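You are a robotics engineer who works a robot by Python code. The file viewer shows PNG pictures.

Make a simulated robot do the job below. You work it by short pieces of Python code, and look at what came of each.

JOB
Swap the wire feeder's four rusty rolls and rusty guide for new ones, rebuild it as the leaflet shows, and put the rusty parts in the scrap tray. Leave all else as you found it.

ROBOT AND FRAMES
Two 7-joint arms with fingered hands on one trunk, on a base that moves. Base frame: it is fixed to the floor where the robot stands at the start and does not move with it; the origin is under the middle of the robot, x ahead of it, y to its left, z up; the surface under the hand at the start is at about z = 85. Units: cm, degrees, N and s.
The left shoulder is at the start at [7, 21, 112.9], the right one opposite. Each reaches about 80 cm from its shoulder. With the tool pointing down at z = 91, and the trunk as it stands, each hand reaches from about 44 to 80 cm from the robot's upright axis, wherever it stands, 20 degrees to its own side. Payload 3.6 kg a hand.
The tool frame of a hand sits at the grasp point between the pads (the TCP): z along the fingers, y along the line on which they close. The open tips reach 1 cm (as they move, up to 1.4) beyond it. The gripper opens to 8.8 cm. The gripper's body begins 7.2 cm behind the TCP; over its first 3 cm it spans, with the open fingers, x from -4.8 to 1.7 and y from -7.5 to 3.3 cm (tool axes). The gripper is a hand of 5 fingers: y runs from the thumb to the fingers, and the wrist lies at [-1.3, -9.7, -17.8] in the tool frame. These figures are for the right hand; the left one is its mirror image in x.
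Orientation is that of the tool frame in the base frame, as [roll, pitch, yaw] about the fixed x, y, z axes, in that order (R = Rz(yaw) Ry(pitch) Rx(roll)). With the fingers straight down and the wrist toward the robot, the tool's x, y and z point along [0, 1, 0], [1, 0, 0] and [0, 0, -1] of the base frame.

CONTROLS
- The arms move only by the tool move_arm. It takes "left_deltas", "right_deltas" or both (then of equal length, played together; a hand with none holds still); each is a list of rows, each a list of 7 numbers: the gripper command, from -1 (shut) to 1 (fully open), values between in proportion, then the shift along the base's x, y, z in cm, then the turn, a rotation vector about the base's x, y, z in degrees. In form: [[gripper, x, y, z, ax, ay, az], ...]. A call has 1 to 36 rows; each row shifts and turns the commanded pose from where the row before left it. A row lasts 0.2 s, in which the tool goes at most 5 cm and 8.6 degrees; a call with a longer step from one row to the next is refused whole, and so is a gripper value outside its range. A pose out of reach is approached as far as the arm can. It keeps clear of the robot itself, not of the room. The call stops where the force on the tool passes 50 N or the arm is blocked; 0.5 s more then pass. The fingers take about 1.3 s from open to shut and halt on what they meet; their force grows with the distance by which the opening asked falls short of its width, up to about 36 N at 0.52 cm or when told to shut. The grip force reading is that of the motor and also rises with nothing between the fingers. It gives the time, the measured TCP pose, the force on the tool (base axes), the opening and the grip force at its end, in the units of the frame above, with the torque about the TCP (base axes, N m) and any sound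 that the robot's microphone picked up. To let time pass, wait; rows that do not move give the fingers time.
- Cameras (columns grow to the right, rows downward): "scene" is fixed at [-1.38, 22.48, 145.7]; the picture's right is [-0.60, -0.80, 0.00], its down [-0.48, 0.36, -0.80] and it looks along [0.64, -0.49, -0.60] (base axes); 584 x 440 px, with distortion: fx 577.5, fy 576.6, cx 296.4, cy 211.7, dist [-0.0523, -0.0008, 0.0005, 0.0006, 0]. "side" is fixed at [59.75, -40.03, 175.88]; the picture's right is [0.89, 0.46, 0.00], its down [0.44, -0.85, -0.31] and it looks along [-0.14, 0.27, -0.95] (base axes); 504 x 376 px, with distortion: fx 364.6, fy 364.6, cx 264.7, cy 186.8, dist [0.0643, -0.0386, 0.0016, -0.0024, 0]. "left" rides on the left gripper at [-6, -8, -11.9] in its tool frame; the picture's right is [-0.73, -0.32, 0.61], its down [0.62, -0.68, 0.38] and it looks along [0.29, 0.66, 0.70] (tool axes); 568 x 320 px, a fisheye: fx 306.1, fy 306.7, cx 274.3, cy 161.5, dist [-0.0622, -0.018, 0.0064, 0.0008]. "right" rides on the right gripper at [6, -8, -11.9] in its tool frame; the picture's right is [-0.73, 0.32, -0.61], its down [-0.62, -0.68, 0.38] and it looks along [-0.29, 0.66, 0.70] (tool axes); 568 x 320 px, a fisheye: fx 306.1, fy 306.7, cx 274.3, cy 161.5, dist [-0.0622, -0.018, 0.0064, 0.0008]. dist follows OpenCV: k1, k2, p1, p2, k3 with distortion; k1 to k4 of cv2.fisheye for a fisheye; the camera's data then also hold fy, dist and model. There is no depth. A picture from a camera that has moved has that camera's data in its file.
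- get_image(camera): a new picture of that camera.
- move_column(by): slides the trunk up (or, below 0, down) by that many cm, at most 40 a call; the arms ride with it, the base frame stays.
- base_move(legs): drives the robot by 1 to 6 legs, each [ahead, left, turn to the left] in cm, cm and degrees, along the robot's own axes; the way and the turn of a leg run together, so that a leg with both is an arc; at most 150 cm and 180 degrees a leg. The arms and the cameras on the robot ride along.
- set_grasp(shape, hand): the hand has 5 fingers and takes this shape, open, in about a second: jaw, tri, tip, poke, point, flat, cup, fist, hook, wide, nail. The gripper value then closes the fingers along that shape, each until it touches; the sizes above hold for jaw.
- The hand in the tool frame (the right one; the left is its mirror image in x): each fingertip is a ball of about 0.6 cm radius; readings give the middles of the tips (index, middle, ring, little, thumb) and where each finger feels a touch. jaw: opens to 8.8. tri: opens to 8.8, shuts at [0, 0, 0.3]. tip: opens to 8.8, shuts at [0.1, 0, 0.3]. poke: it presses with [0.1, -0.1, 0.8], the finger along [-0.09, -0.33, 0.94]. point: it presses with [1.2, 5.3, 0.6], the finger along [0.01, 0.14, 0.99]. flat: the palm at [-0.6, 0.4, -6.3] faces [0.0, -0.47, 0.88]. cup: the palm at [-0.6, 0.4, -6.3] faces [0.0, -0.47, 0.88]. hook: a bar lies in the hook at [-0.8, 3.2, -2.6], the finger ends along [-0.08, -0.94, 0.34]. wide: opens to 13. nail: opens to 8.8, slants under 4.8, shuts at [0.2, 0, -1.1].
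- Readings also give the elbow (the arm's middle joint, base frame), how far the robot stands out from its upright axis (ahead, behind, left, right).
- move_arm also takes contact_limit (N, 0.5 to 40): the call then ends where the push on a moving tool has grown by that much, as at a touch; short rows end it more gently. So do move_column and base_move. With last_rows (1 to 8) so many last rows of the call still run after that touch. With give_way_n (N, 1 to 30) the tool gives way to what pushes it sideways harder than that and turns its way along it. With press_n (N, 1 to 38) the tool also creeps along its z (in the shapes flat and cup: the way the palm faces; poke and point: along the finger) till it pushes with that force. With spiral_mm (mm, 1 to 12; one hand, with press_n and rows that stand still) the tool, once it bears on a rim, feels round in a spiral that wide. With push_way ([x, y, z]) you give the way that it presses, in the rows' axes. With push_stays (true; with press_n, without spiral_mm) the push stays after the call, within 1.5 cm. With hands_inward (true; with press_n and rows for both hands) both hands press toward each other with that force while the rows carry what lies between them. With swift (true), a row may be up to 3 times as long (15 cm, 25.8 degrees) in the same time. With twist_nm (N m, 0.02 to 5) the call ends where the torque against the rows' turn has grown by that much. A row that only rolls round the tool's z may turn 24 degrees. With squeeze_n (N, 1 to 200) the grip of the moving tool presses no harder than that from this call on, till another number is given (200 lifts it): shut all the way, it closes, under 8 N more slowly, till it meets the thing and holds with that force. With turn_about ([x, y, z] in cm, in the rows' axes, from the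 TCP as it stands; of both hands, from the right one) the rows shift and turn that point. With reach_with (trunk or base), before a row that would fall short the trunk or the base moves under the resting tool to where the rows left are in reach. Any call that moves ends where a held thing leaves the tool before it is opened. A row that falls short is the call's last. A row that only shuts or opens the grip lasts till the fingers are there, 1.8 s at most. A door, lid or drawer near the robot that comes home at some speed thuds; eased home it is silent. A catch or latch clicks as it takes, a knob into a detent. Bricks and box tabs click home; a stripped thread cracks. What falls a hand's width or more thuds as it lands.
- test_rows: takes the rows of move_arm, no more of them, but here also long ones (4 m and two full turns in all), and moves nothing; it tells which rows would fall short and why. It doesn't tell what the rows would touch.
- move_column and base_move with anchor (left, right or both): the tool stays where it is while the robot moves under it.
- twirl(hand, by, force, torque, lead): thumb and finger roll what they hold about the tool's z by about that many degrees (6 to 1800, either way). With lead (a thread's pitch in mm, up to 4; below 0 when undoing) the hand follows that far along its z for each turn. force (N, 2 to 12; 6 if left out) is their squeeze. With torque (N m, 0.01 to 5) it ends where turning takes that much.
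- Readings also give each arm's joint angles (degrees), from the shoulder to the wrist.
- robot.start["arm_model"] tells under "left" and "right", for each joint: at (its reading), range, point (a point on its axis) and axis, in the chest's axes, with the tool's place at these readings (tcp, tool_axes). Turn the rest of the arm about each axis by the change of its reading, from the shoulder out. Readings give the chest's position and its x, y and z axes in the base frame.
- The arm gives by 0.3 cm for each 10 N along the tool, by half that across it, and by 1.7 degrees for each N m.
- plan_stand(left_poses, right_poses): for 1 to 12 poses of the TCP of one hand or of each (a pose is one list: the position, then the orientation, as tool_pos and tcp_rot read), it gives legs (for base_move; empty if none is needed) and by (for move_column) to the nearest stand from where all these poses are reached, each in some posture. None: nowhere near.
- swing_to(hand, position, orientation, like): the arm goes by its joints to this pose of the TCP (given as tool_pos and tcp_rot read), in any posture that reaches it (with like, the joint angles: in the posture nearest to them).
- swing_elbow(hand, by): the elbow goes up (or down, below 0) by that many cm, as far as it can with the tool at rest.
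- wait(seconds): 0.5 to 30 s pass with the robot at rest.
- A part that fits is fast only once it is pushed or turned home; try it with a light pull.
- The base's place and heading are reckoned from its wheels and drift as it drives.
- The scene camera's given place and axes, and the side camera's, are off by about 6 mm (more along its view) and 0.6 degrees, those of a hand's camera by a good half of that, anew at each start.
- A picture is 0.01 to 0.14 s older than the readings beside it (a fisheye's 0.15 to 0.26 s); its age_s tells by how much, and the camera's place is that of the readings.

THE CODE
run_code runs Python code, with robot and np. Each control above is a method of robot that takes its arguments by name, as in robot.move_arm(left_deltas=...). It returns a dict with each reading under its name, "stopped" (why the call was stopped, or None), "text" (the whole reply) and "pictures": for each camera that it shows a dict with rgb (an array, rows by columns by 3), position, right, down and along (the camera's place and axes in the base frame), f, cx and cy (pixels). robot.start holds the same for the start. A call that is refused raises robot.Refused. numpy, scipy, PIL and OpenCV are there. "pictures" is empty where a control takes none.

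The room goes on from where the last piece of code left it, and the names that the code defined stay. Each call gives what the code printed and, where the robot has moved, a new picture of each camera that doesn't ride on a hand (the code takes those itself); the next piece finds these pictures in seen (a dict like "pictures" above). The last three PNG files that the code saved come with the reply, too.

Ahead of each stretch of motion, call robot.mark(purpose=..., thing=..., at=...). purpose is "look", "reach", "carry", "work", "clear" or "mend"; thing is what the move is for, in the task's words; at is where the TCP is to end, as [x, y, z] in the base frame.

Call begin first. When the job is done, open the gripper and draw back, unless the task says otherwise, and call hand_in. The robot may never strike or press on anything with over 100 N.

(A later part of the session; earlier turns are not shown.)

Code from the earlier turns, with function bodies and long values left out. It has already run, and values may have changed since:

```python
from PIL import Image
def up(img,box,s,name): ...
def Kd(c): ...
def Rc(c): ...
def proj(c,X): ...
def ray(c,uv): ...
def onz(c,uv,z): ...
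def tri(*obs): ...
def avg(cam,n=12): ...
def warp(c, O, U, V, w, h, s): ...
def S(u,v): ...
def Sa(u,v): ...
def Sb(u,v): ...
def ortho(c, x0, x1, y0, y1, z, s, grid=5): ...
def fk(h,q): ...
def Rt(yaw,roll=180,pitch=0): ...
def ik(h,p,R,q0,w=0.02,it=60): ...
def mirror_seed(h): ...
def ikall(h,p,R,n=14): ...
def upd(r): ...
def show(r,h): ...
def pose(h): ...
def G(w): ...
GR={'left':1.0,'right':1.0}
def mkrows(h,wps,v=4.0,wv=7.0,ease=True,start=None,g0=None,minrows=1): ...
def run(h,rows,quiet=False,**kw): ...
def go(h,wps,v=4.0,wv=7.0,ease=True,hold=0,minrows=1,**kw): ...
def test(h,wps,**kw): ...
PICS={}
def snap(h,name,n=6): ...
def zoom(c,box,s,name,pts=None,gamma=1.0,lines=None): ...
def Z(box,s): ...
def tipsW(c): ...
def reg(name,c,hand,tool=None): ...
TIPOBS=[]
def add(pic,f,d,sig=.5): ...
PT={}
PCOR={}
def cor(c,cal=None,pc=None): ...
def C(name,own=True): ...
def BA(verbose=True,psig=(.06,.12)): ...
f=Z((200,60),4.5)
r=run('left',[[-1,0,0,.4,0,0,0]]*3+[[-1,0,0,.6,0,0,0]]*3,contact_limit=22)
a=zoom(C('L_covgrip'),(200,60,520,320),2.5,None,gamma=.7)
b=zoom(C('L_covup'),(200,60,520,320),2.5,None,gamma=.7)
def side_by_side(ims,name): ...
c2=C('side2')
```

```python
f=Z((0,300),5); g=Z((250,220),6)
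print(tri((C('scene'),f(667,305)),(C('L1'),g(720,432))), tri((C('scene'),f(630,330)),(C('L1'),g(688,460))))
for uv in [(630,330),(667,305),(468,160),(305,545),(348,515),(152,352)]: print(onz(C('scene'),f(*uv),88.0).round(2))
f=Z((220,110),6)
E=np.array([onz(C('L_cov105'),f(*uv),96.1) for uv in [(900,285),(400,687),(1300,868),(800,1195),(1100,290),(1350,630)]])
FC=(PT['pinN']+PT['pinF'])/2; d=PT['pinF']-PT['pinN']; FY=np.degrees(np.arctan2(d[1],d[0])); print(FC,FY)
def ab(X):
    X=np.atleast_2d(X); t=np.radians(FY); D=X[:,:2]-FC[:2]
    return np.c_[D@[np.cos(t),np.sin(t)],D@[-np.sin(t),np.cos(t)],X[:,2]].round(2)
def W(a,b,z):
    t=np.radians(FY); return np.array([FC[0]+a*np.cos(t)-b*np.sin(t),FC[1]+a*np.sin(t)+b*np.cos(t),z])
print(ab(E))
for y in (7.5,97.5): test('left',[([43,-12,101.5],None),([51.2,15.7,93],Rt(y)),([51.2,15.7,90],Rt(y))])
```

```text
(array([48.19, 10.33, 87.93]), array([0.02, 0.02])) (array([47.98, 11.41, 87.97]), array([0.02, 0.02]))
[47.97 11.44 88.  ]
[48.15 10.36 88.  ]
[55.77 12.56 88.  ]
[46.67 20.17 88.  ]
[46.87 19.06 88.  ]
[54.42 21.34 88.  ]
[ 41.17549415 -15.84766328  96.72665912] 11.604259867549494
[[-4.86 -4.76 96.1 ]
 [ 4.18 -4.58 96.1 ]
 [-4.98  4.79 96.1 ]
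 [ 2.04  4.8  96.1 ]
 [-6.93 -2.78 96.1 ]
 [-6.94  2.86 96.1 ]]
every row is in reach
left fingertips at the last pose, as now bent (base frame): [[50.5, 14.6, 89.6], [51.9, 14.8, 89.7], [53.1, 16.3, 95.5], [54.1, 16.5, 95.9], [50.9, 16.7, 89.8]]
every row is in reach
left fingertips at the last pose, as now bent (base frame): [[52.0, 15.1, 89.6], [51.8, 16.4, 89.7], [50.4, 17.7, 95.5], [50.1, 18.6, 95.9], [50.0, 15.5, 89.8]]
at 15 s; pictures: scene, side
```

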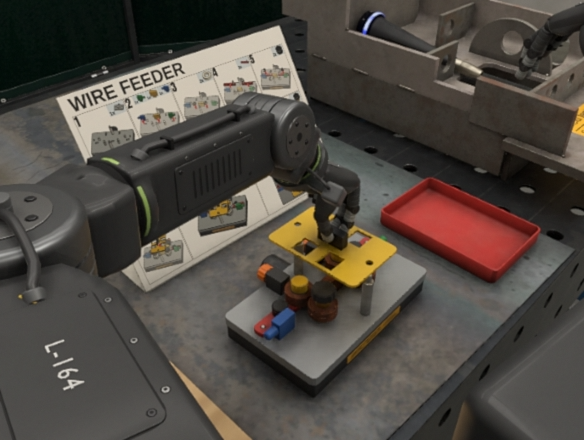

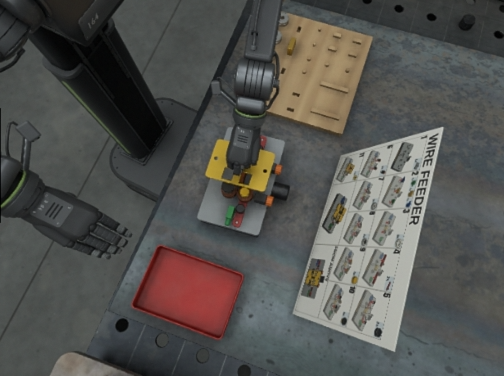

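```python
robot.mark(purpose='carry',thing='cover of the wire feeder, to the rails on the parts board',at=[51.3,15.8,89.9])
r=go('left',[([44.5,-4,101],Rt(10.5)),([50,11.5,96],Rt(8.6)),([51.28,15.82,91.3],Rt(8.3))])
c=snap('left','L_rail'); zoom(C('L_rail'),None or (0,0,568,320),2.5,'a.png',pts=[[47.97,11.44,88],[48.15,10.36,88],[46.67,20.17,88],[46.87,19.06,88],PT['sl1'],PT['sl2'],PT['peg1']],gamma=.8)
r=run('left',[[-1,0,0,-.3,0,0,0]]*3+[[-1,0,0,-.15,0,0,0]]*8,contact_limit=3)
```

```text
t 17.6 stop None pos [51.29, 15.8, 91.15] rot [179.9, -0.1, 8.6] F [-0.6, 0.2, -1.9] T [-0.01, 0.0, -0.01] w 0.73 ff 20.1 q [70.9, 31.7, -84.6, 55.9, 114.8, -59.8, -70.7]
  >> ["left joints allow a turn about the tool's z of: [20.0, -40.0]"]
t 19.6 stop stopped in row 7 (left hand): the force on the tool changed by as much as was asked; the commanded pose now lies on the row's line, as far along as the tool got pos [51.22, 15.8, 90.2] rot [180.0, -0.1, 8.6] F [-0.4, -0.6, 0.8] T [-0.03, -0.01, 0.0] w 0.75 ff 19.7 q [69.8, 31.2, -84.2, 54.6, 114.6, -59.6, -71.8]
  >> ["left joints allow a turn about the tool's z of: [20.0, -30.0]", "stopped in row 7 (left hand): the force on the tool changed by as much as was asked; the commanded pose now lies on the row's line, as far along as the tool got"]
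at 20 s; pictures: scene, side, a.png
```

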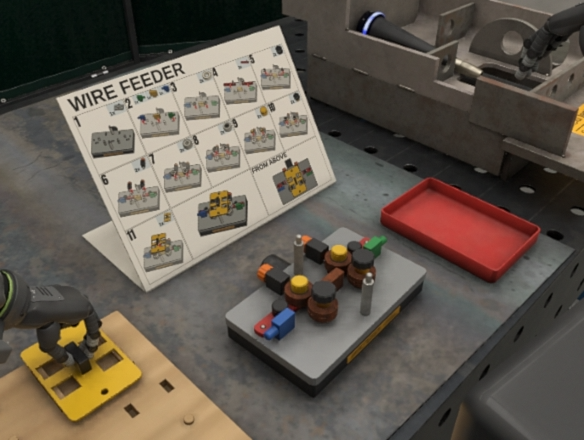

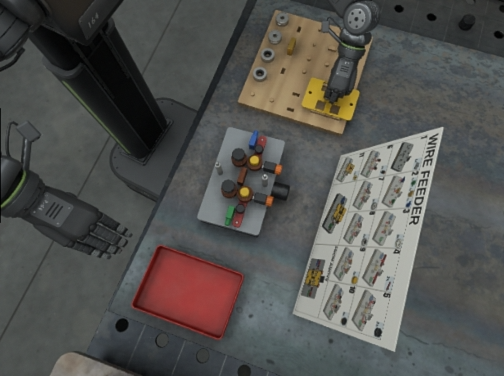

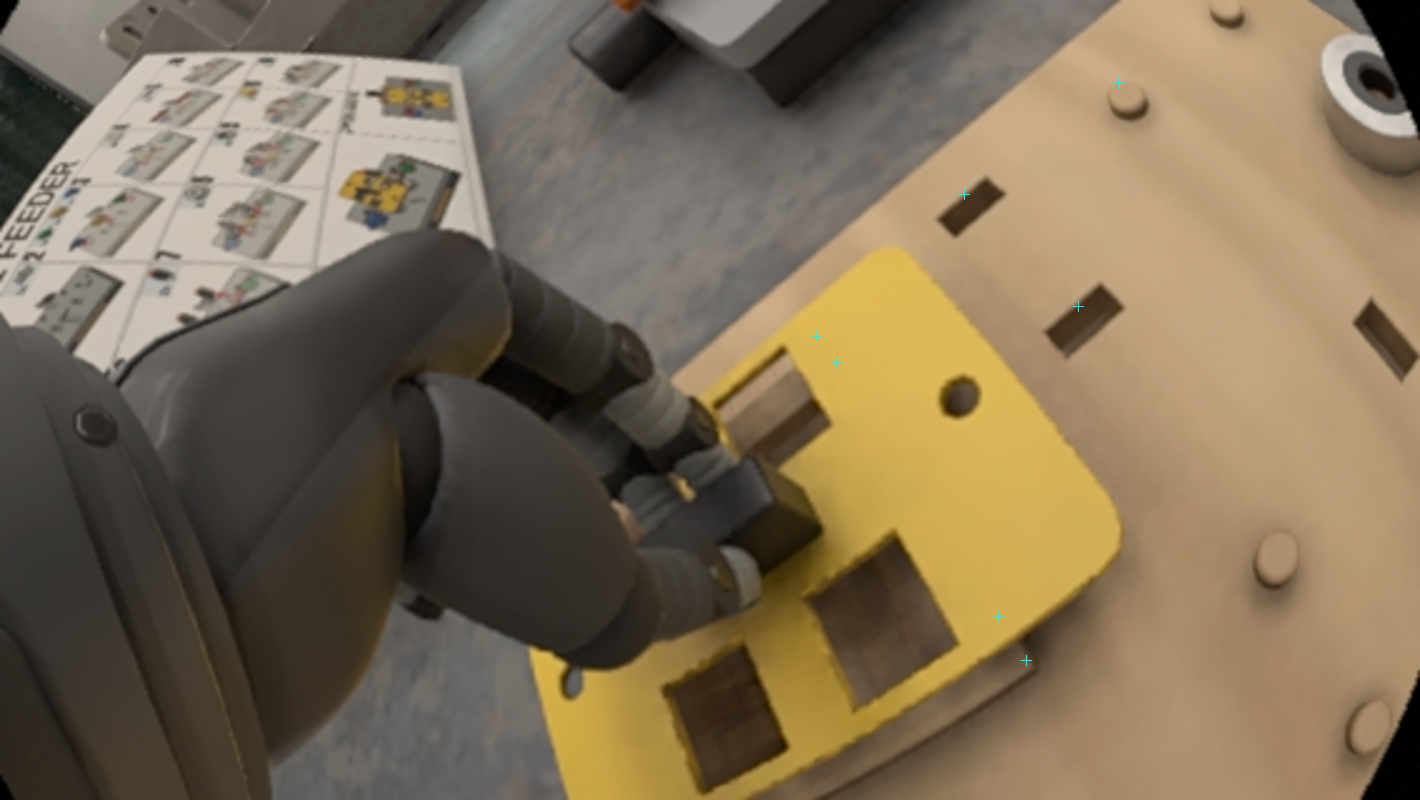

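```python
r=upd(robot.wait(seconds=0.5)); print(r.get('left_mean force'),r['left_wrist_force'])
add('L_rail',Z((0,0),2.5),dict(sl1=(971,207),sl2=(1084,320),peg1=(1127,97),r2nl=(1036,671),lBR=(459,65)),.6)
add('scene',Z((0,300),5),dict(r2nl=(305,545),r1nl=(630,330),r1nr=(667,305)),.5)
add('L1',Z((250,220),6),dict(r1nl=(688,460),r1nr=(720,432),sl1=(871,563)),.5)
add('R1',Z((0,25),8),dict(sl1=(40,66)),.6)
BA(psig=(.08,.2))
for k in ['pinN','pinF','Hnr','NLnl','lBR','sl1','sl2','peg1','r2nl','r1nl']: print(k,PT[k].round(2))
snap('scene','scene2',10); snap('side','side3',10); snap('right','R2',10)
zoom(C('scene2'),(215,205,435,395),6,'a.png',gamma=.7)
zoom(C('side3'),(190,120,300,240),10,'b.png',gamma=.7)
zoom(C('R2'),(0,25,150,195),8,'c.png',gamma=.7)
```

```text
[-0.55, -0.03, 0.11] [0.8, 0.1, 0.0]
left [ 0.1   0.18  0.11  0.11 -0.05 -0.04]
right [ 0.15 -0.22 -0.6   0.17  0.14 -0.27]
scene [-0.09  0.05 -0.14 -0.23 -0.15  0.25]
side [-0.07  0.06 -0.18 -0.06 -0.16 -0.12]
L1 rms 0.27 worst FLfr 0.7 [-0.03  0.02  0.04  0.06  0.04 -0.  ]
L_cov105 rms 0.35 worst NRfr 0.7 [-0.02  0.02 -0.09  0.04  0.06  0.11]
L_cov98 rms 0.44 worst NRfr 1.0 [ 0.04 -0.02 -0.   -0.14 -0.06 -0.08]
L_rail rms 0.14 worst lBR 0.3 [ 0.02 -0.03  0.01  0.05  0.04  0.13]
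R1 rms 0.36 worst Hnr 0.7 [-0.01  0.01  0.03  0.07  0.06 -0.08]
scene rms 0.47 worst lTL 1.1 
side rms 0.36 worst lBR 0.8 
tips [[0.0, -1.1], [-0.7, -0.4], [-1.3, 1.8], [1.3, 1.0], [1.4, -1.8]]
pinN [ 35.54 -17.09  96.6 ]
pinF [ 46.91 -14.73  96.52]
Hnr [ 39.46 -16.86  98.1 ]
NLnl [ 37.24 -12.34  95.9 ]
lBR [ 66.54 -38.72  85.6 ]
sl1 [42.86  8.65 86.97]
sl2 [42.14 13.58 86.99]
peg1 [36.96  8.79 87.3 ]
r2nl [46.62 20.34 87.75]
r1nl [48.01 11.52 87.68]
at 20 s; pictures: scene, side, a.png, b.png, c.png
```

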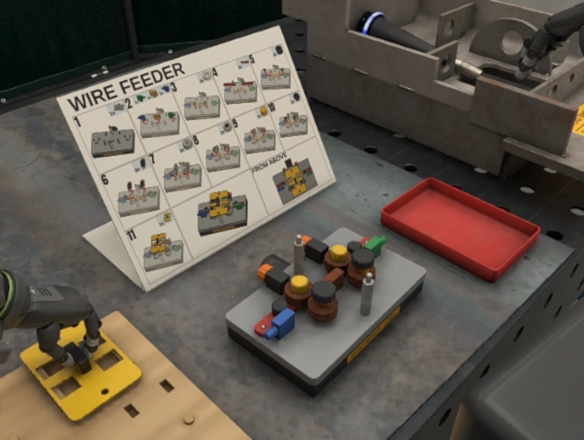

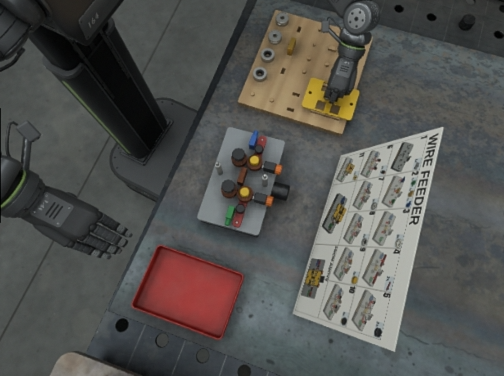

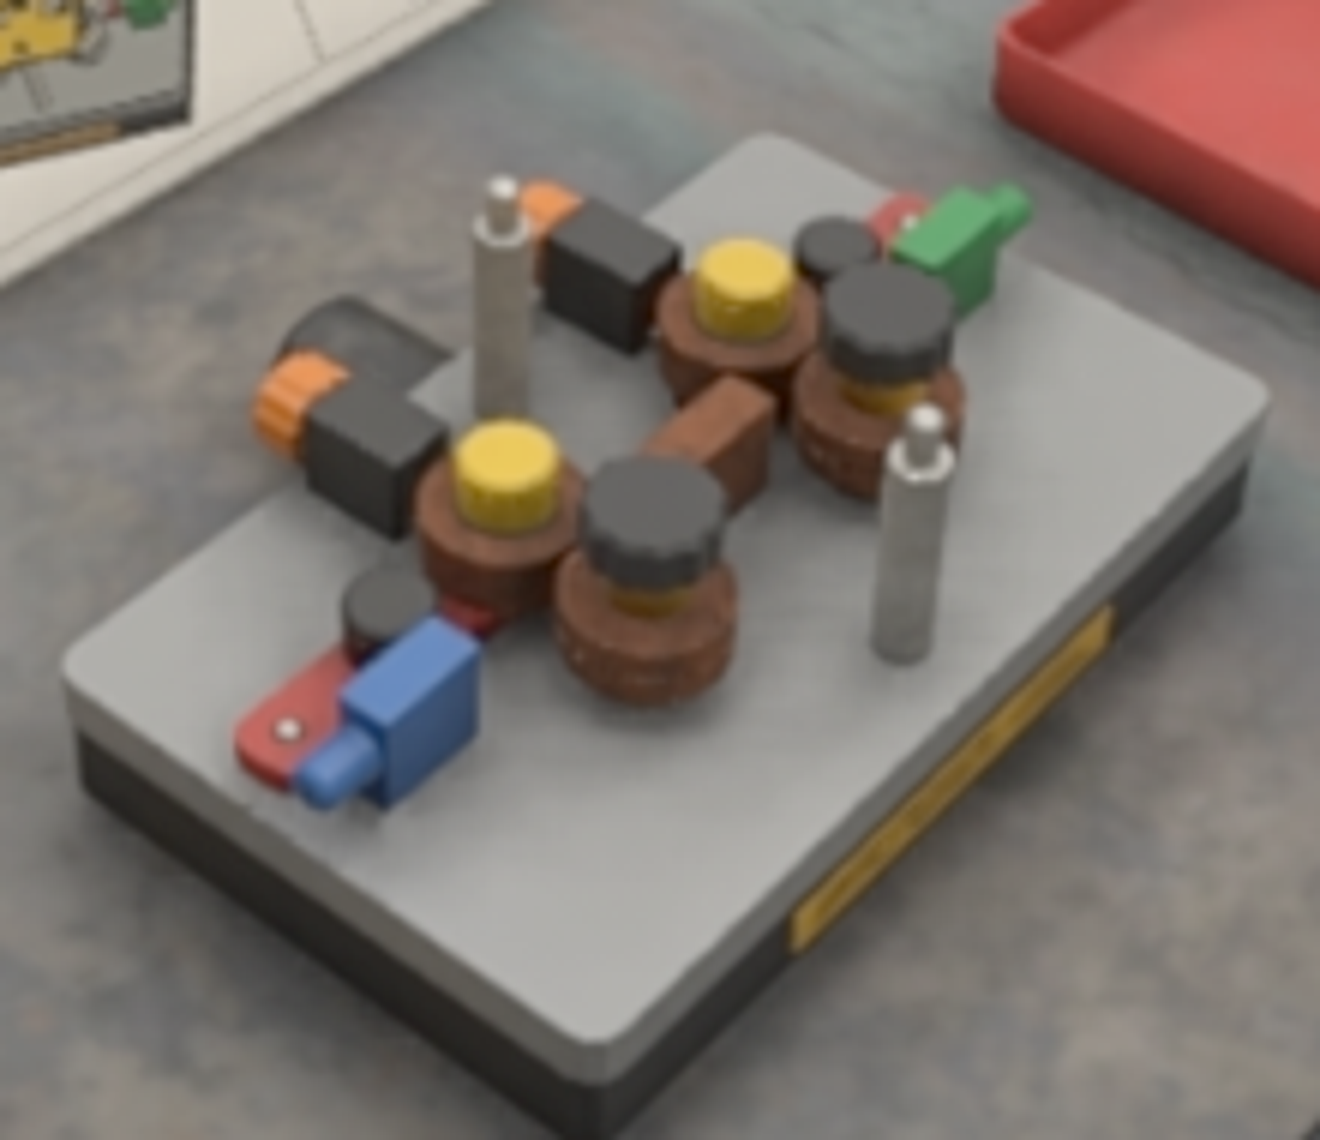

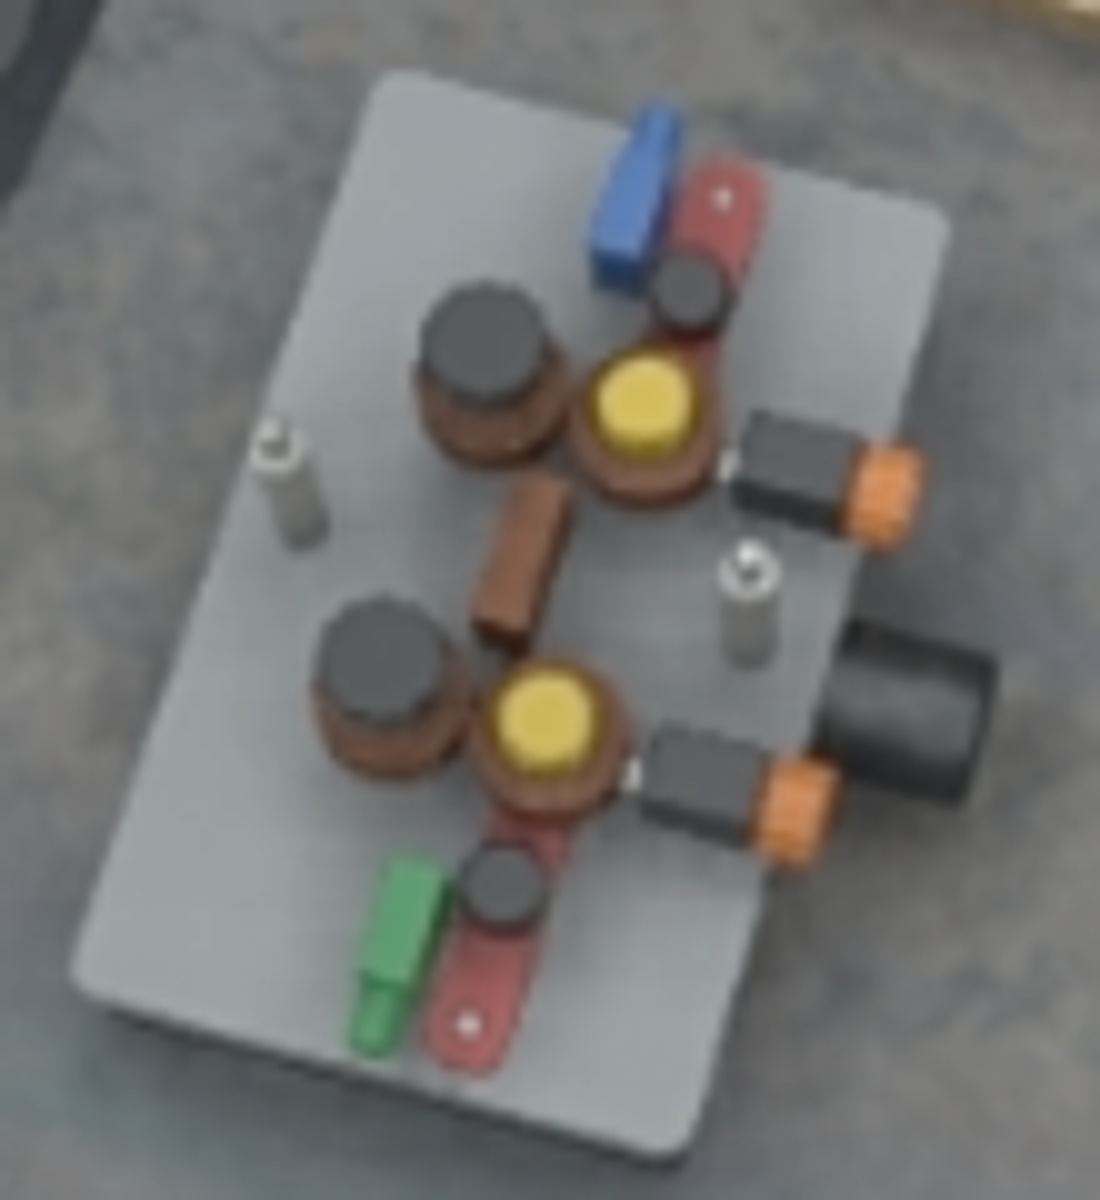

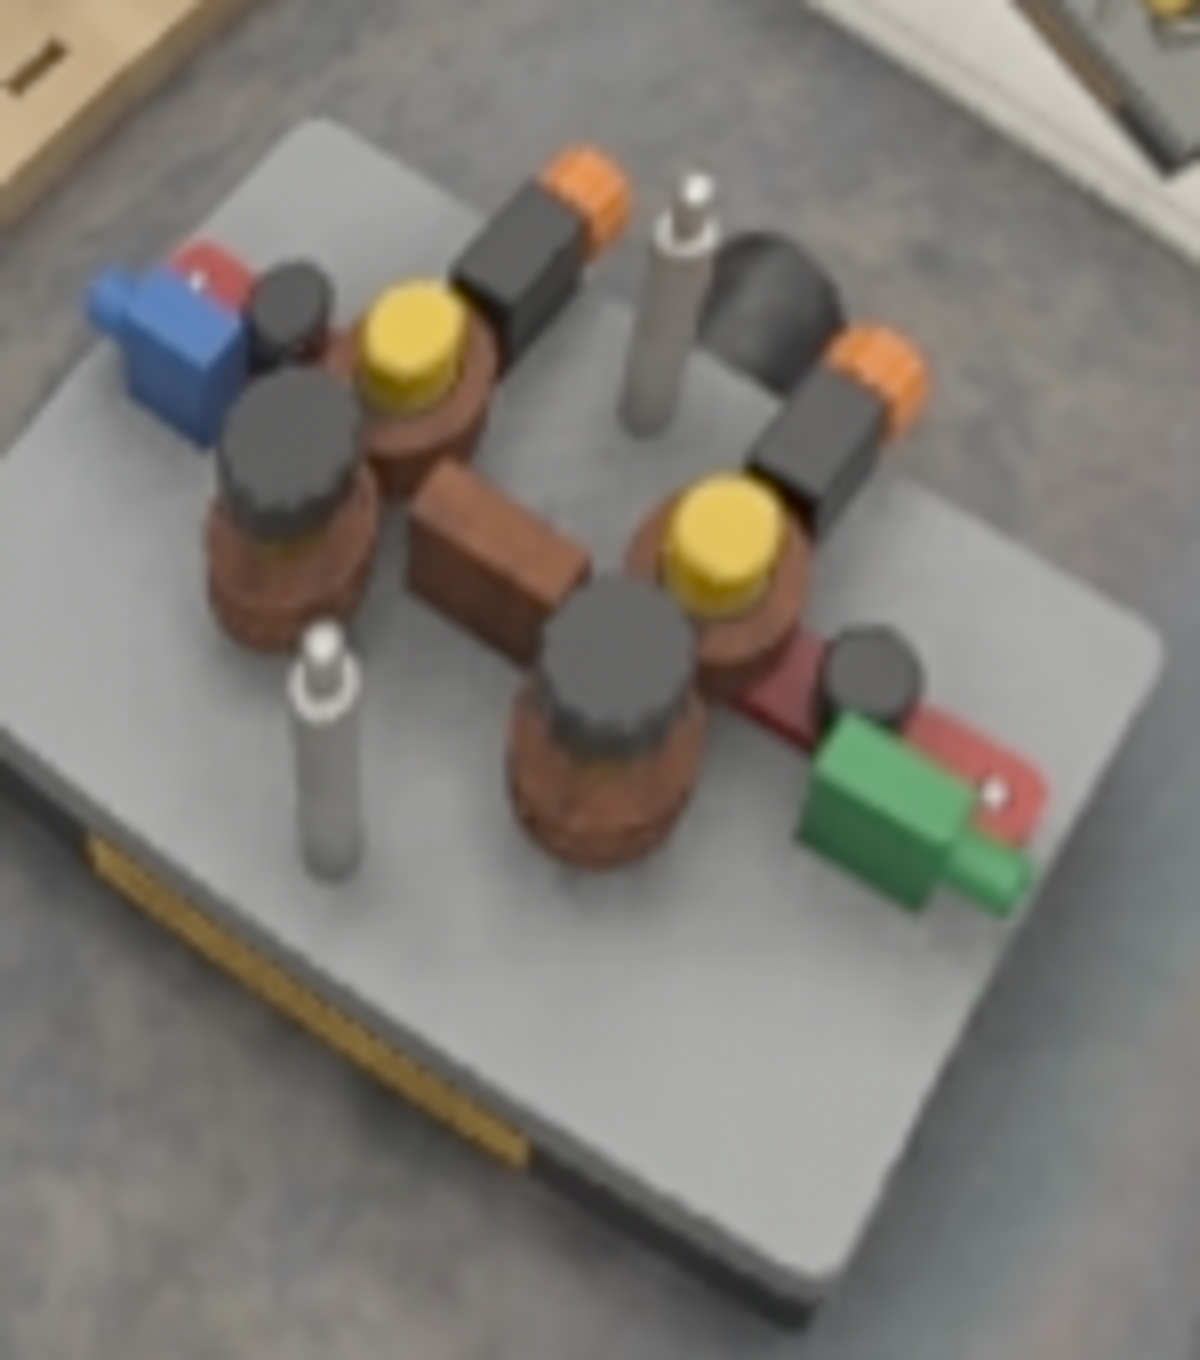

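```python
r=run('left',[[-1,0,0,-.1,0,0,0]]*5,contact_limit=3.5)
add('scene2',Z((215,205),6),dict(kL=(652,510),kR=(889,305),yL=(507,455),yR=(744,270),pinN=(926,417),pinF=(503,188),akR=(836,246),gRf=(734,375),gRn=(774,396),apL=(289,729)))
add('side3',Z((190,120),10),dict(kL=(485,341),kR=(383,657),yL=(644,399),yR=(545,715),apL=(722,196),apR=(469,1023),akR=(502,886),akL=(689,289),gLn=(520,470),gLf=(570,482),gRn=(472,617),gRf=(522,630)))
add('R2',Z((0,25),8),dict(kL=(291,437),kR=(616,645),yL=(414,328),yR=(727,526),pinN=(323,640),pinF=(698,187),apR=(994,793),akR=(874,669),gLf=(448,458),gLn=(410,508),gRf=(592,555),Gfi=(849,712),Gni=(816,762)))
BA(psig=(.08,.2))
FC=(PT['pinN']+PT['pinF'])/2; d=PT['apL']-PT['apR']; FY=np.degrees(np.arctan2(d[1],d[0]))-90; print(FC,FY)
for k in ['pinN','pinF','kL','kR','yL','yR','akL','akR','apL','apR','gLn','gLf','gRn','gRf','Gfi','Gni']: print(k,PT[k].round(2),ab(PT[k])[0])
```

```text
t 21.7 stop stopped in row 5 (left hand): the force on the tool changed by as much as was asked; the commanded pose now lies on the row's line, as far along as the tool got pos [51.23, 15.84, 90.2] rot [180.0, -0.1, 8.6] F [-0.5, -0.2, -0.4] T [-0.02, 0.02, 0.02] w 0.74 ff 20.1 q [69.7, 31.2, -84.0, 54.5, 114.5, -59.7, -71.9]
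  >> ["left joints allow a turn about the tool's z of: [20.0, -40.0]", "stopped in row 5 (left hand): the force on the tool changed by as much as was asked; the commanded pose now lies on the row's line, as far along as the tool got"]
left [ 0.1   0.17  0.11  0.13 -0.04 -0.04]
right [ 0.16 -0.2  -0.58  0.15  0.15 -0.3 ]
scene [-0.15  0.06 -0.15 -0.24 -0.2   0.27]
side [-0.1   0.07 -0.18 -0.07 -0.19 -0.1 ]
L1 rms 0.27 worst FLfr 0.7 [-0.03  0.02  0.04  0.05  0.04 -0.  ]
L_cov105 rms 0.37 worst NRfr 0.7 [-0.02  0.02 -0.09  0.04  0.06  0.12]
L_cov98 rms 0.44 worst NRfr 1.0 [ 0.04 -0.02  0.   -0.14 -0.06 -0.08]
L_rail rms 0.14 worst lBR 0.2 [ 0.01 -0.03  0.01  0.05  0.04  0.12]
R1 rms 0.35 worst Hnr 0.7 [-0.01  0.01  0.03  0.07  0.06 -0.06]
R2 rms 0.20 worst Gfi 0.3 [ 0.   -0.   -0.01  0.02 -0.01 -0.02]
scene rms 0.47 worst lTL 1.1 
scene2 rms 0.20 worst yL 0.3 
side rms 0.37 worst lBR 0.8 
side3 rms 0.22 worst akR 0.5 
tips [[0.0, -1.1], [-0.7, -0.4], [-1.3, 1.8], [1.3, 1.0], [1.4, -1.8]]
[ 41.22772004 -15.90336253  96.57476078] 11.602346130185865
pinN [ 35.54 -17.09  96.61] [-5.810e+00 -1.000e-02  9.661e+01]
pinF [ 46.92 -14.72  96.54] [5.810e+00 1.000e-02 9.654e+01]
kL [ 38.38 -12.14  94.62] [-2.03  4.26 94.62]
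kR [ 40.07 -20.38  94.87] [-2.03 -4.15 94.87]
yL [ 42.32 -11.38  93.62] [ 1.98  4.22 93.62]
yR [ 43.98 -19.59  93.64] [ 1.96 -4.16 93.64]
akL [41.57 -7.62 92.01] [ 2.01  8.04 92.01]
akR [ 44.8  -23.32  92.01] [ 2.   -7.99 92.01]
apL [40.88 -4.47 90.72] [ 1.96 11.27 90.72]
apR [ 45.39 -26.45  90.71] [  1.96 -11.17  90.71]
gLn [ 40.2  -14.06  92.51] [-0.63  2.01 92.51]
gLf [ 41.46 -13.8   92.58] [ 0.65  2.01 92.58]
gRn [ 41.03 -17.97  92.73] [-0.61 -1.99 92.73]
gRf [ 42.16 -17.73  92.68] [ 0.55 -1.98 92.68]
Gfi [ 43.41 -23.73  92.65] [ 0.56 -8.11 92.65]
Gni [ 42.22 -23.97  92.66] [-0.65 -8.1  92.66]
at 22 s; pictures: scene, side
```

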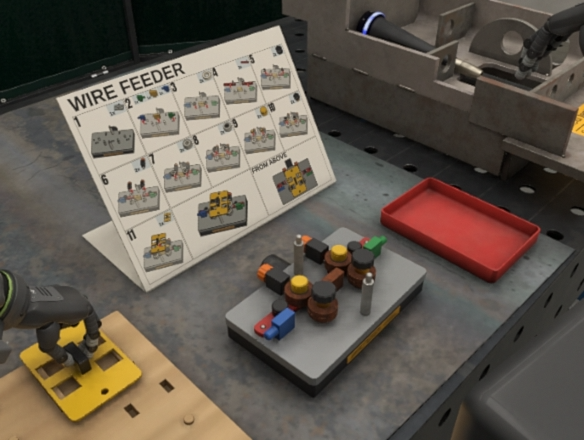

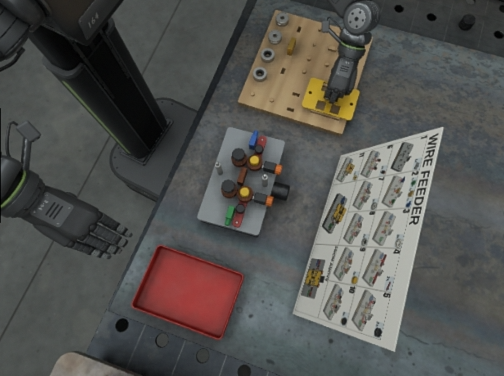

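```python
def circ(cen,r,n=48):
    t=np.linspace(0,2*np.pi,n+1); return np.array(cen)+np.c_[r*np.cos(t),r*np.sin(t),0*t]
def model():
    L=[]
    for sb in (1,-1):
        L+=[circ(W(-2,4.2*sb,94.75),1.45),circ(W(-2,4.2*sb,93.55),1.45),circ(W(-2,4.2*sb,92.3),1.9),circ(W(-2,4.2*sb,90.5),1.9)]
        L+=[circ(W(2,4.2*sb,93.63),1.05),circ(W(2,4.2*sb,92.3),1.05),circ(W(2,4.2*sb,92.3),1.9),circ(W(2,4.2*sb,90.5),1.9)]
    L+=[circ(W(-5.8,0,89.7),.6),circ(W(5.8,0,89.7),.6),circ(W(-5.8,0,95.6),.65),circ(W(5.8,0,95.6),.65)]
    return L
zoom(C('scene2'),(275,225,385,330),12,'a.png',gamma=.7,lines=model())
zoom(C('R2'),(15,45,115,145),12,'b.png',gamma=.7,lines=model())
```

```text
at 22 s; pictures: a.png, b.png
```

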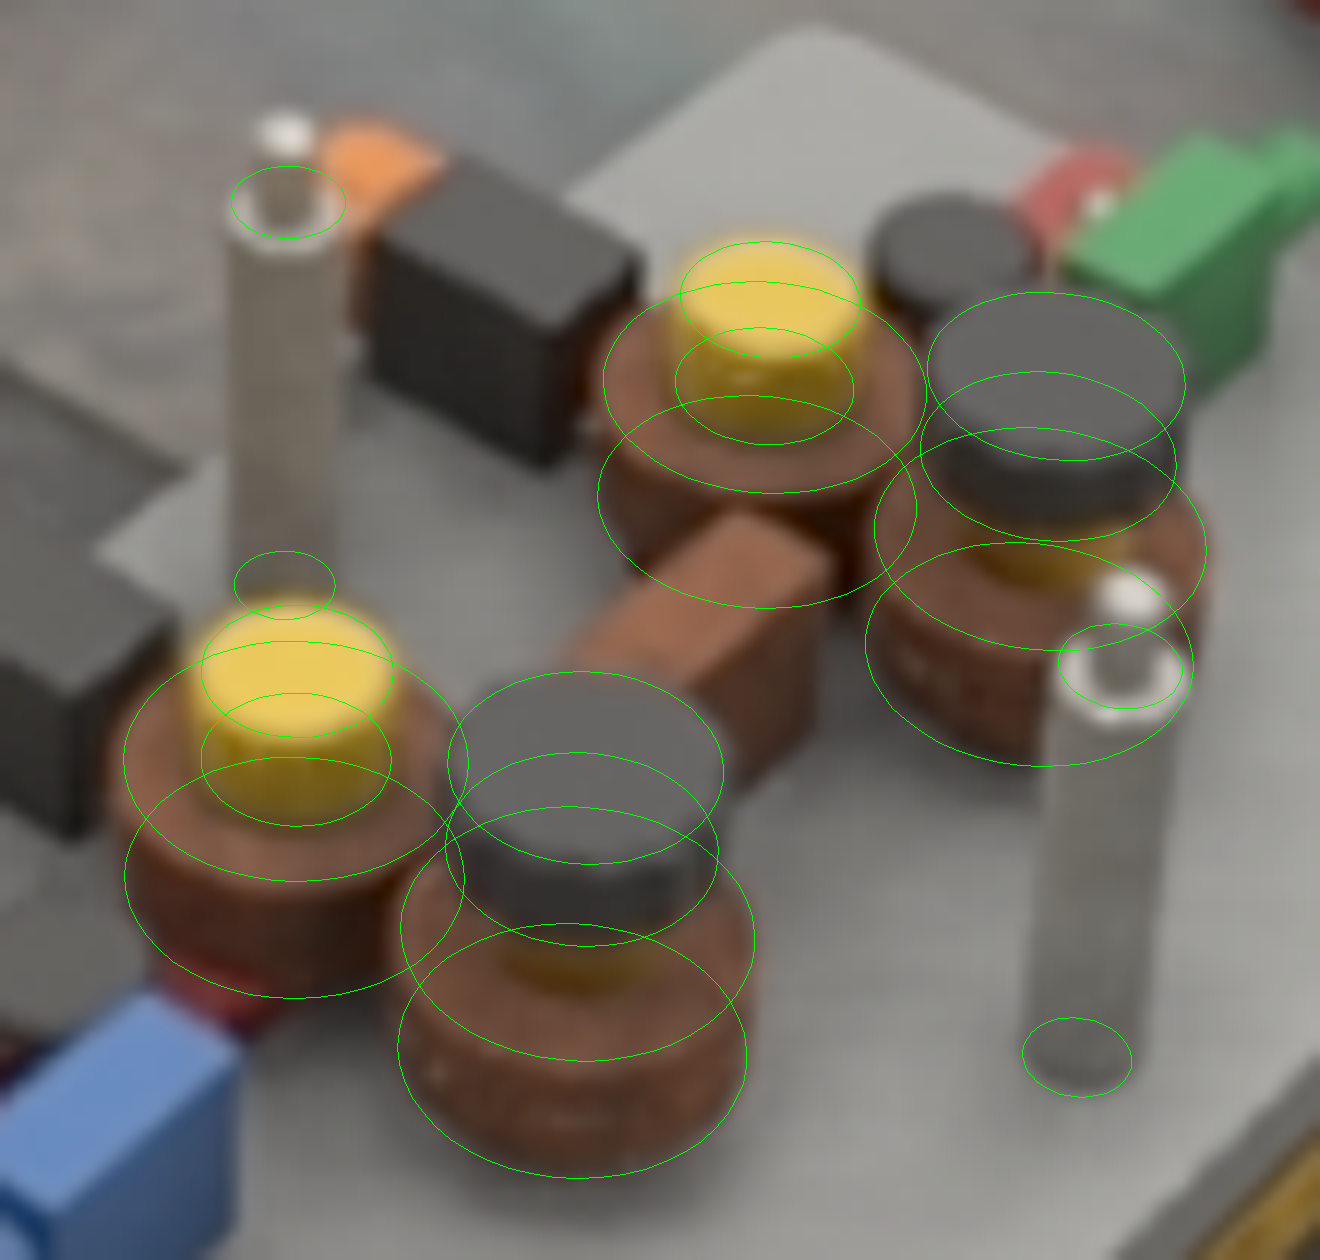

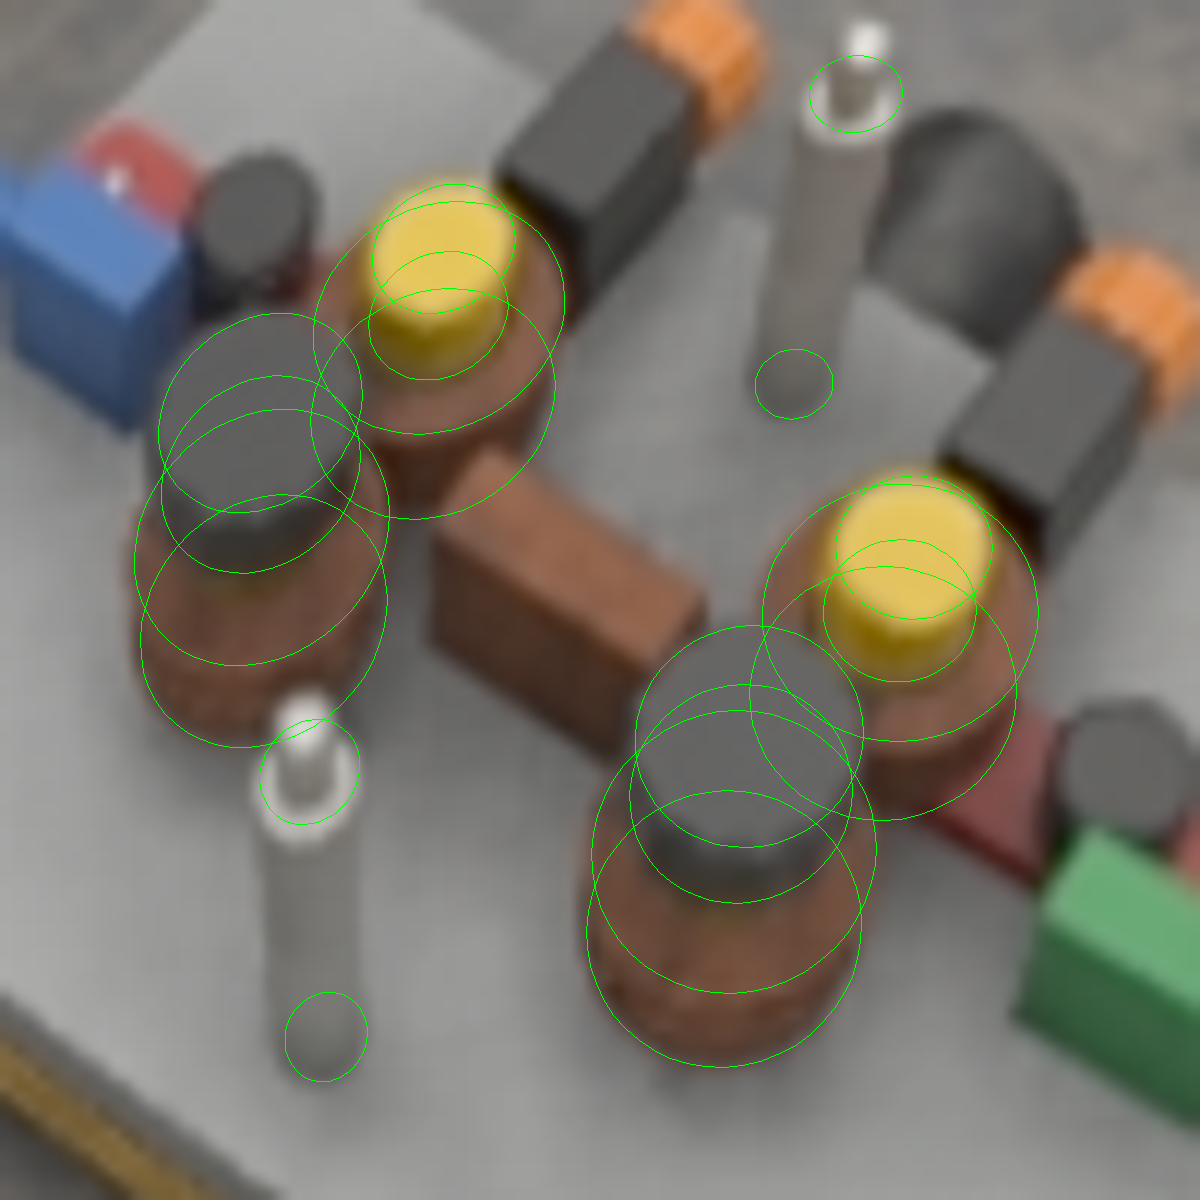

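```python
COVREST=pose('left')
robot.mark(purpose='clear',thing='cover of the wire feeder',at=[51.2,15.8,94])
r=run('left',[[G(3.0),0,0,0,0,0,0]],quiet=True)
robot.mark(purpose='reach',thing='left black knob',at=W(-2,4.2,94.5).round(1).tolist())
p=pose('left')[0]
r=go('left',[(p+[0,0,3.5],None,G(3.2)),([47,6,99],Rt(10),G(4.5)),(W(-2,4.2,100.5),Rt(11.6),G(5.5))])
r=upd(robot.set_grasp(shape='tip',hand='left')); GR['left']=1; print(r['left_fingertips'],r['left_width'])
c=snap('left','L_k100'); zoom(C('L_k100'),(220,80,500,320),5,'a.png',lines=model(),gamma=.7)
zoom(C('L_k100'),(220,80,500,320),5,'b.png',gamma=.7)
```

```text
>> ["left joints allow a turn about the tool's z of: [20.0, -40.0]"]
t 26.3 stop None pos [38.42, -12.25, 100.72] rot [180.0, 0.3, 11.2] F [-0.2, 0.4, 0.1] T [0.0, 0.0, -0.02] w 5.37 ff 0.1 q [85.1, 13.1, -95.6, 89.5, 87.1, -46.3, -2.7]
  >> ["left joints allow a turn about the tool's z of: [60.0, -120.0]"]
[[-0.1, 4.91, 0.2], [0.84, -0.22, -3.65], [2.09, -0.59, -4.67], [2.99, -0.67, -5.22], [0.01, -5.02, 0.13]] 7.62
at 27 s; pictures: scene, side, a.png, b.png
```

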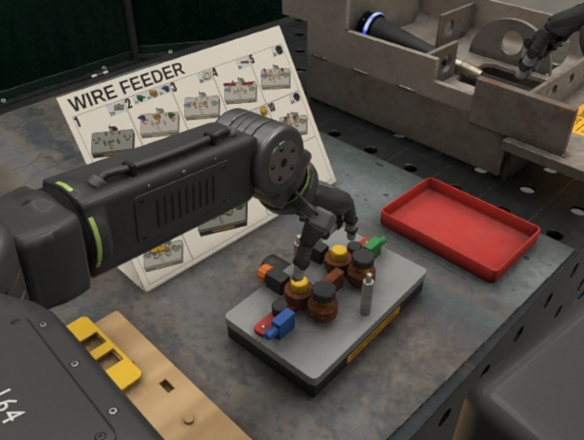

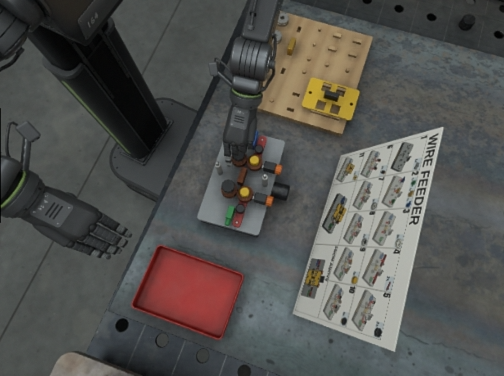

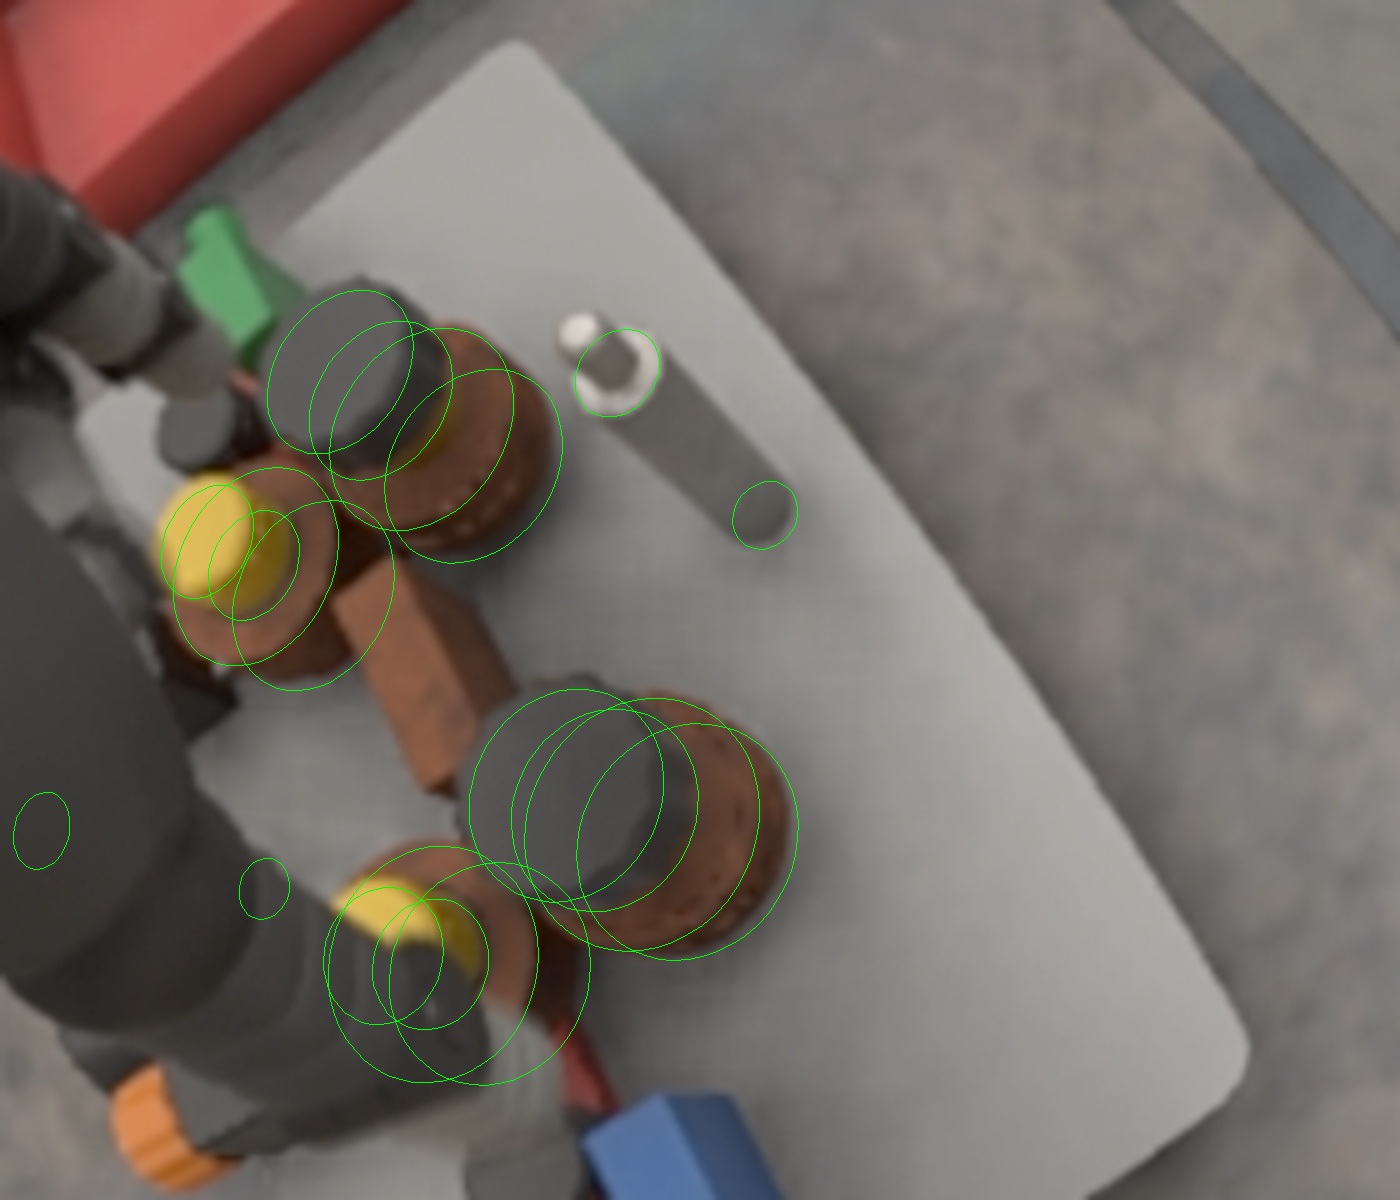

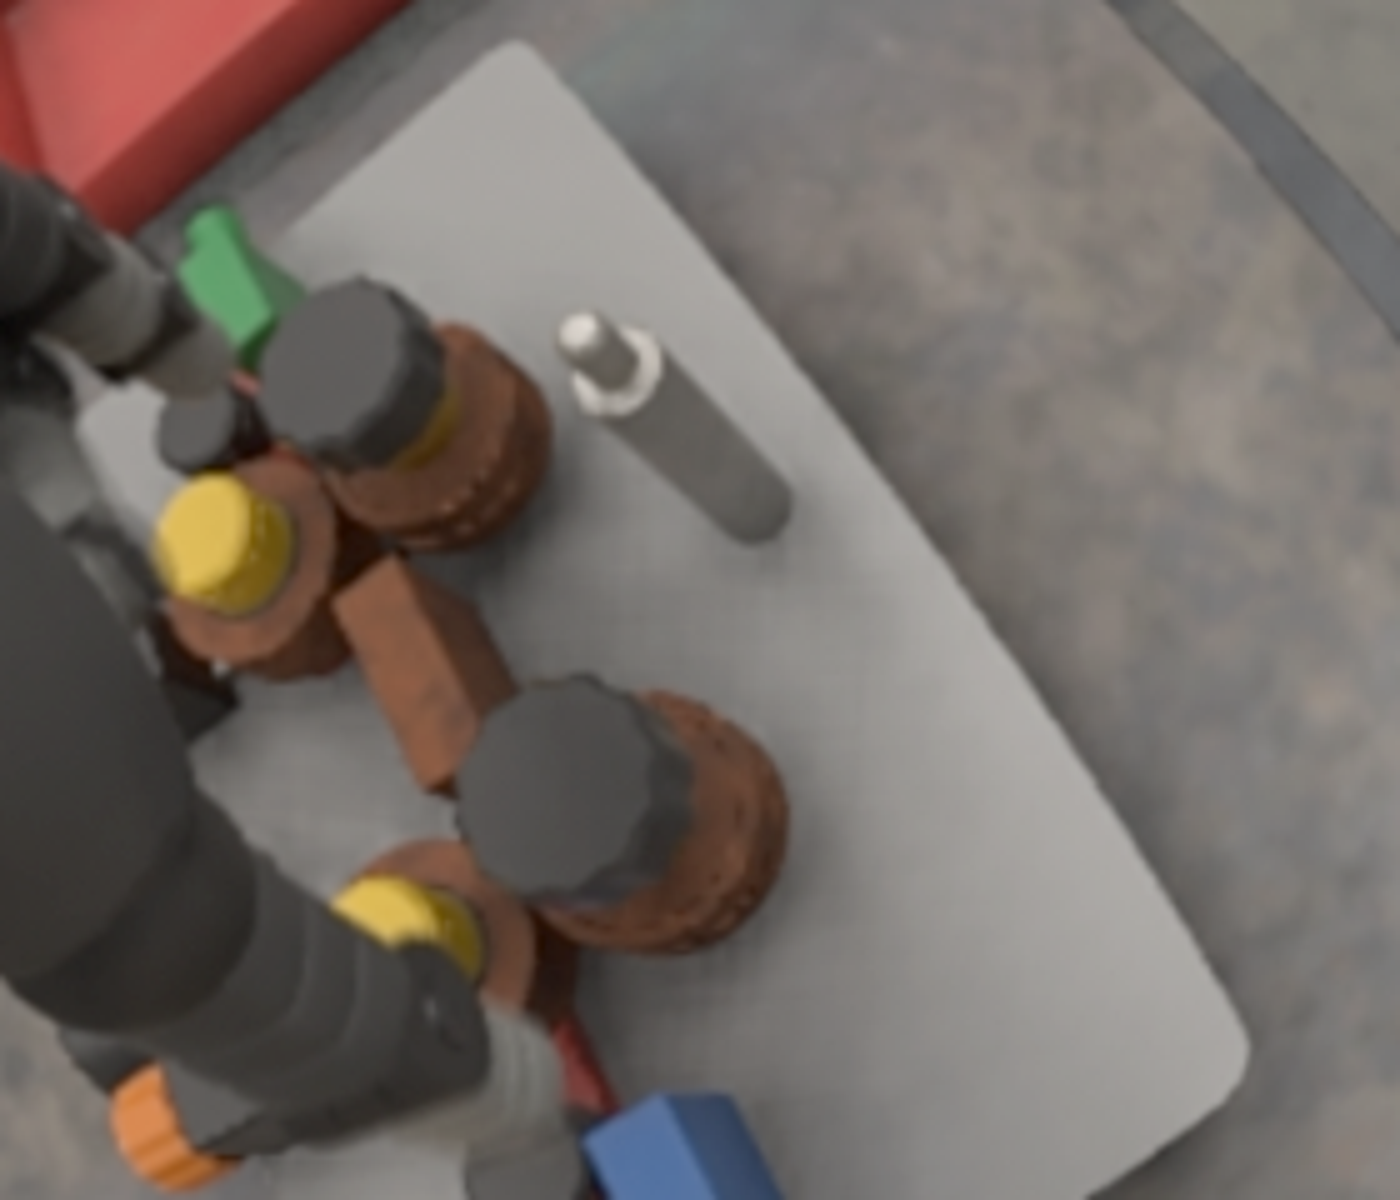

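```python
add('L_k100',Z((220,80),5),dict(kL=(556,788),kR=(333,364),yR=(203,533),pinN=(577,332),gRn=(393,556),gRf=(334,598),gLf=(424,790),akR=(190,432)))
BA(False,psig=(.08,.2)); print(PCOR['L_k100'].round(2))
FC=(PT['pinN']+PT['pinF'])/2; d=PT['apL']-PT['apR']; FY=np.degrees(np.arctan2(d[1],d[0]))-90; print(FC,FY)
for k in ['kL','kR','yL','yR']: print(k,PT[k].round(2),ab(PT[k])[0])
def fmean(h,r): return r.get(h+'_mean force')
r=go('left',[(W(-2,4.2,97.5),Rt(11.6),G(4.8)),(W(-2,4.2,94.55),Rt(11.6),G(4.4))],v=2.2)
c=snap('left','L_k94')
r=run('left',[[-1,0,0,0,0,0,0]],squeeze_n=15); print(r['left_fingertips'],r.get('left_touch'),fmean('left',r))
KL=pose('left'); c=snap('left','L_kgrip')
side_by_side([zoom(C('L_k94'),(220,120,400,300),4,None,gamma=.6,pts=tipsW(PICS['L_k94'])),zoom(C('L_kgrip'),(220,120,400,300),4,None,gamma=.6)],'a.png')
robot.mark(purpose='work',thing='left black knob, light pull',at=W(-2,4.2,96).round(1).tolist())
r=run('left',[[-1,0,0,.15,0,0,0]]*6,contact_limit=8); print(r['left_fingertips'],r.get('left_touch'))
c=snap('left','L_kpull'); zoom(C('L_kpull'),(220,120,400,300),4,'b.png',gamma=.6)
```

```text
[-0.02  0.08 -0.05 -0.01  0.09 -0.1 ]
[ 41.23576584 -15.93635489  96.59739371] 11.655517911870916
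kL [ 38.44 -12.23  94.68] [-1.99  4.19 94.68]
kR [ 40.07 -20.4   94.87] [-2.05 -4.14 94.87]
yL [ 42.33 -11.41  93.64] [ 1.99  4.21 93.64]
yR [ 43.96 -19.64  93.69] [ 1.92 -4.18 93.69]
t 29.1 stop None pos [38.43, -12.22, 94.25] rot [179.9, -0.5, 11.7] F [0.4, -0.4, -0.6] T [-0.03, 0.01, 0.03] w 3.68 ff 0.0 q [79.4, 12.0, -99.8, 86.3, 81.6, -40.4, -3.0]
  >> ["left joints allow a turn about the tool's z of: [60.0, -120.0]"]
t 30.9 stop None pos [38.41, -12.25, 94.25] rot [179.9, -0.5, 11.7] F [0.8, -0.8, -0.9] T [-0.06, -0.01, -0.05] w 2.86 ff 7.0 q [79.4, 12.0, -99.8, 86.3, 81.6, -40.4, -3.0]
  >> ["left joints allow a turn about the tool's z of: [60.0, -120.0]"]
[[-0.12, 1.89, 0.34], [0.73, -0.3, -4.62], [2.1, -0.6, -5.07], [2.98, -0.71, -5.63], [0.03, -1.93, 0.19]] [[0.02, 1.66, 0.33], None, None, None, [0.14, -1.52, 0.18]] [-0.02, -0.28, 0.06]
t 32.5 stop stopped in row 6 (left hand): the force on the tool changed by as much as was asked; the commanded pose now lies on the row's line, as far along as the tool got pos [38.3, -12.34, 94.4] rot [179.9, -0.5, 11.7] F [0.1, 0.3, -5.4] T [0.01, 0.0, -0.05] w 2.42 ff 14.9 q [79.4, 11.9, -99.6, 86.5, 81.3, -40.7, -2.6]
  >> ["left joints allow a turn about the tool's z of: [60.0, -120.0]", "stopped in row 6 (left hand): the force on the tool changed by as much as was asked; the commanded pose now lies on the row's line, as far along as the tool got"]
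[[0.03, 1.87, 0.36], [0.72, -0.04, -5.02], [2.05, -0.38, -5.49], [3.12, -0.52, -5.91], [0.03, -1.93, 0.19]] [[0.11, 1.61, 0.26], None, None, None, [0.08, -1.49, 0.15]]
at 33 s; pictures: scene, side, a.png, b.png
```

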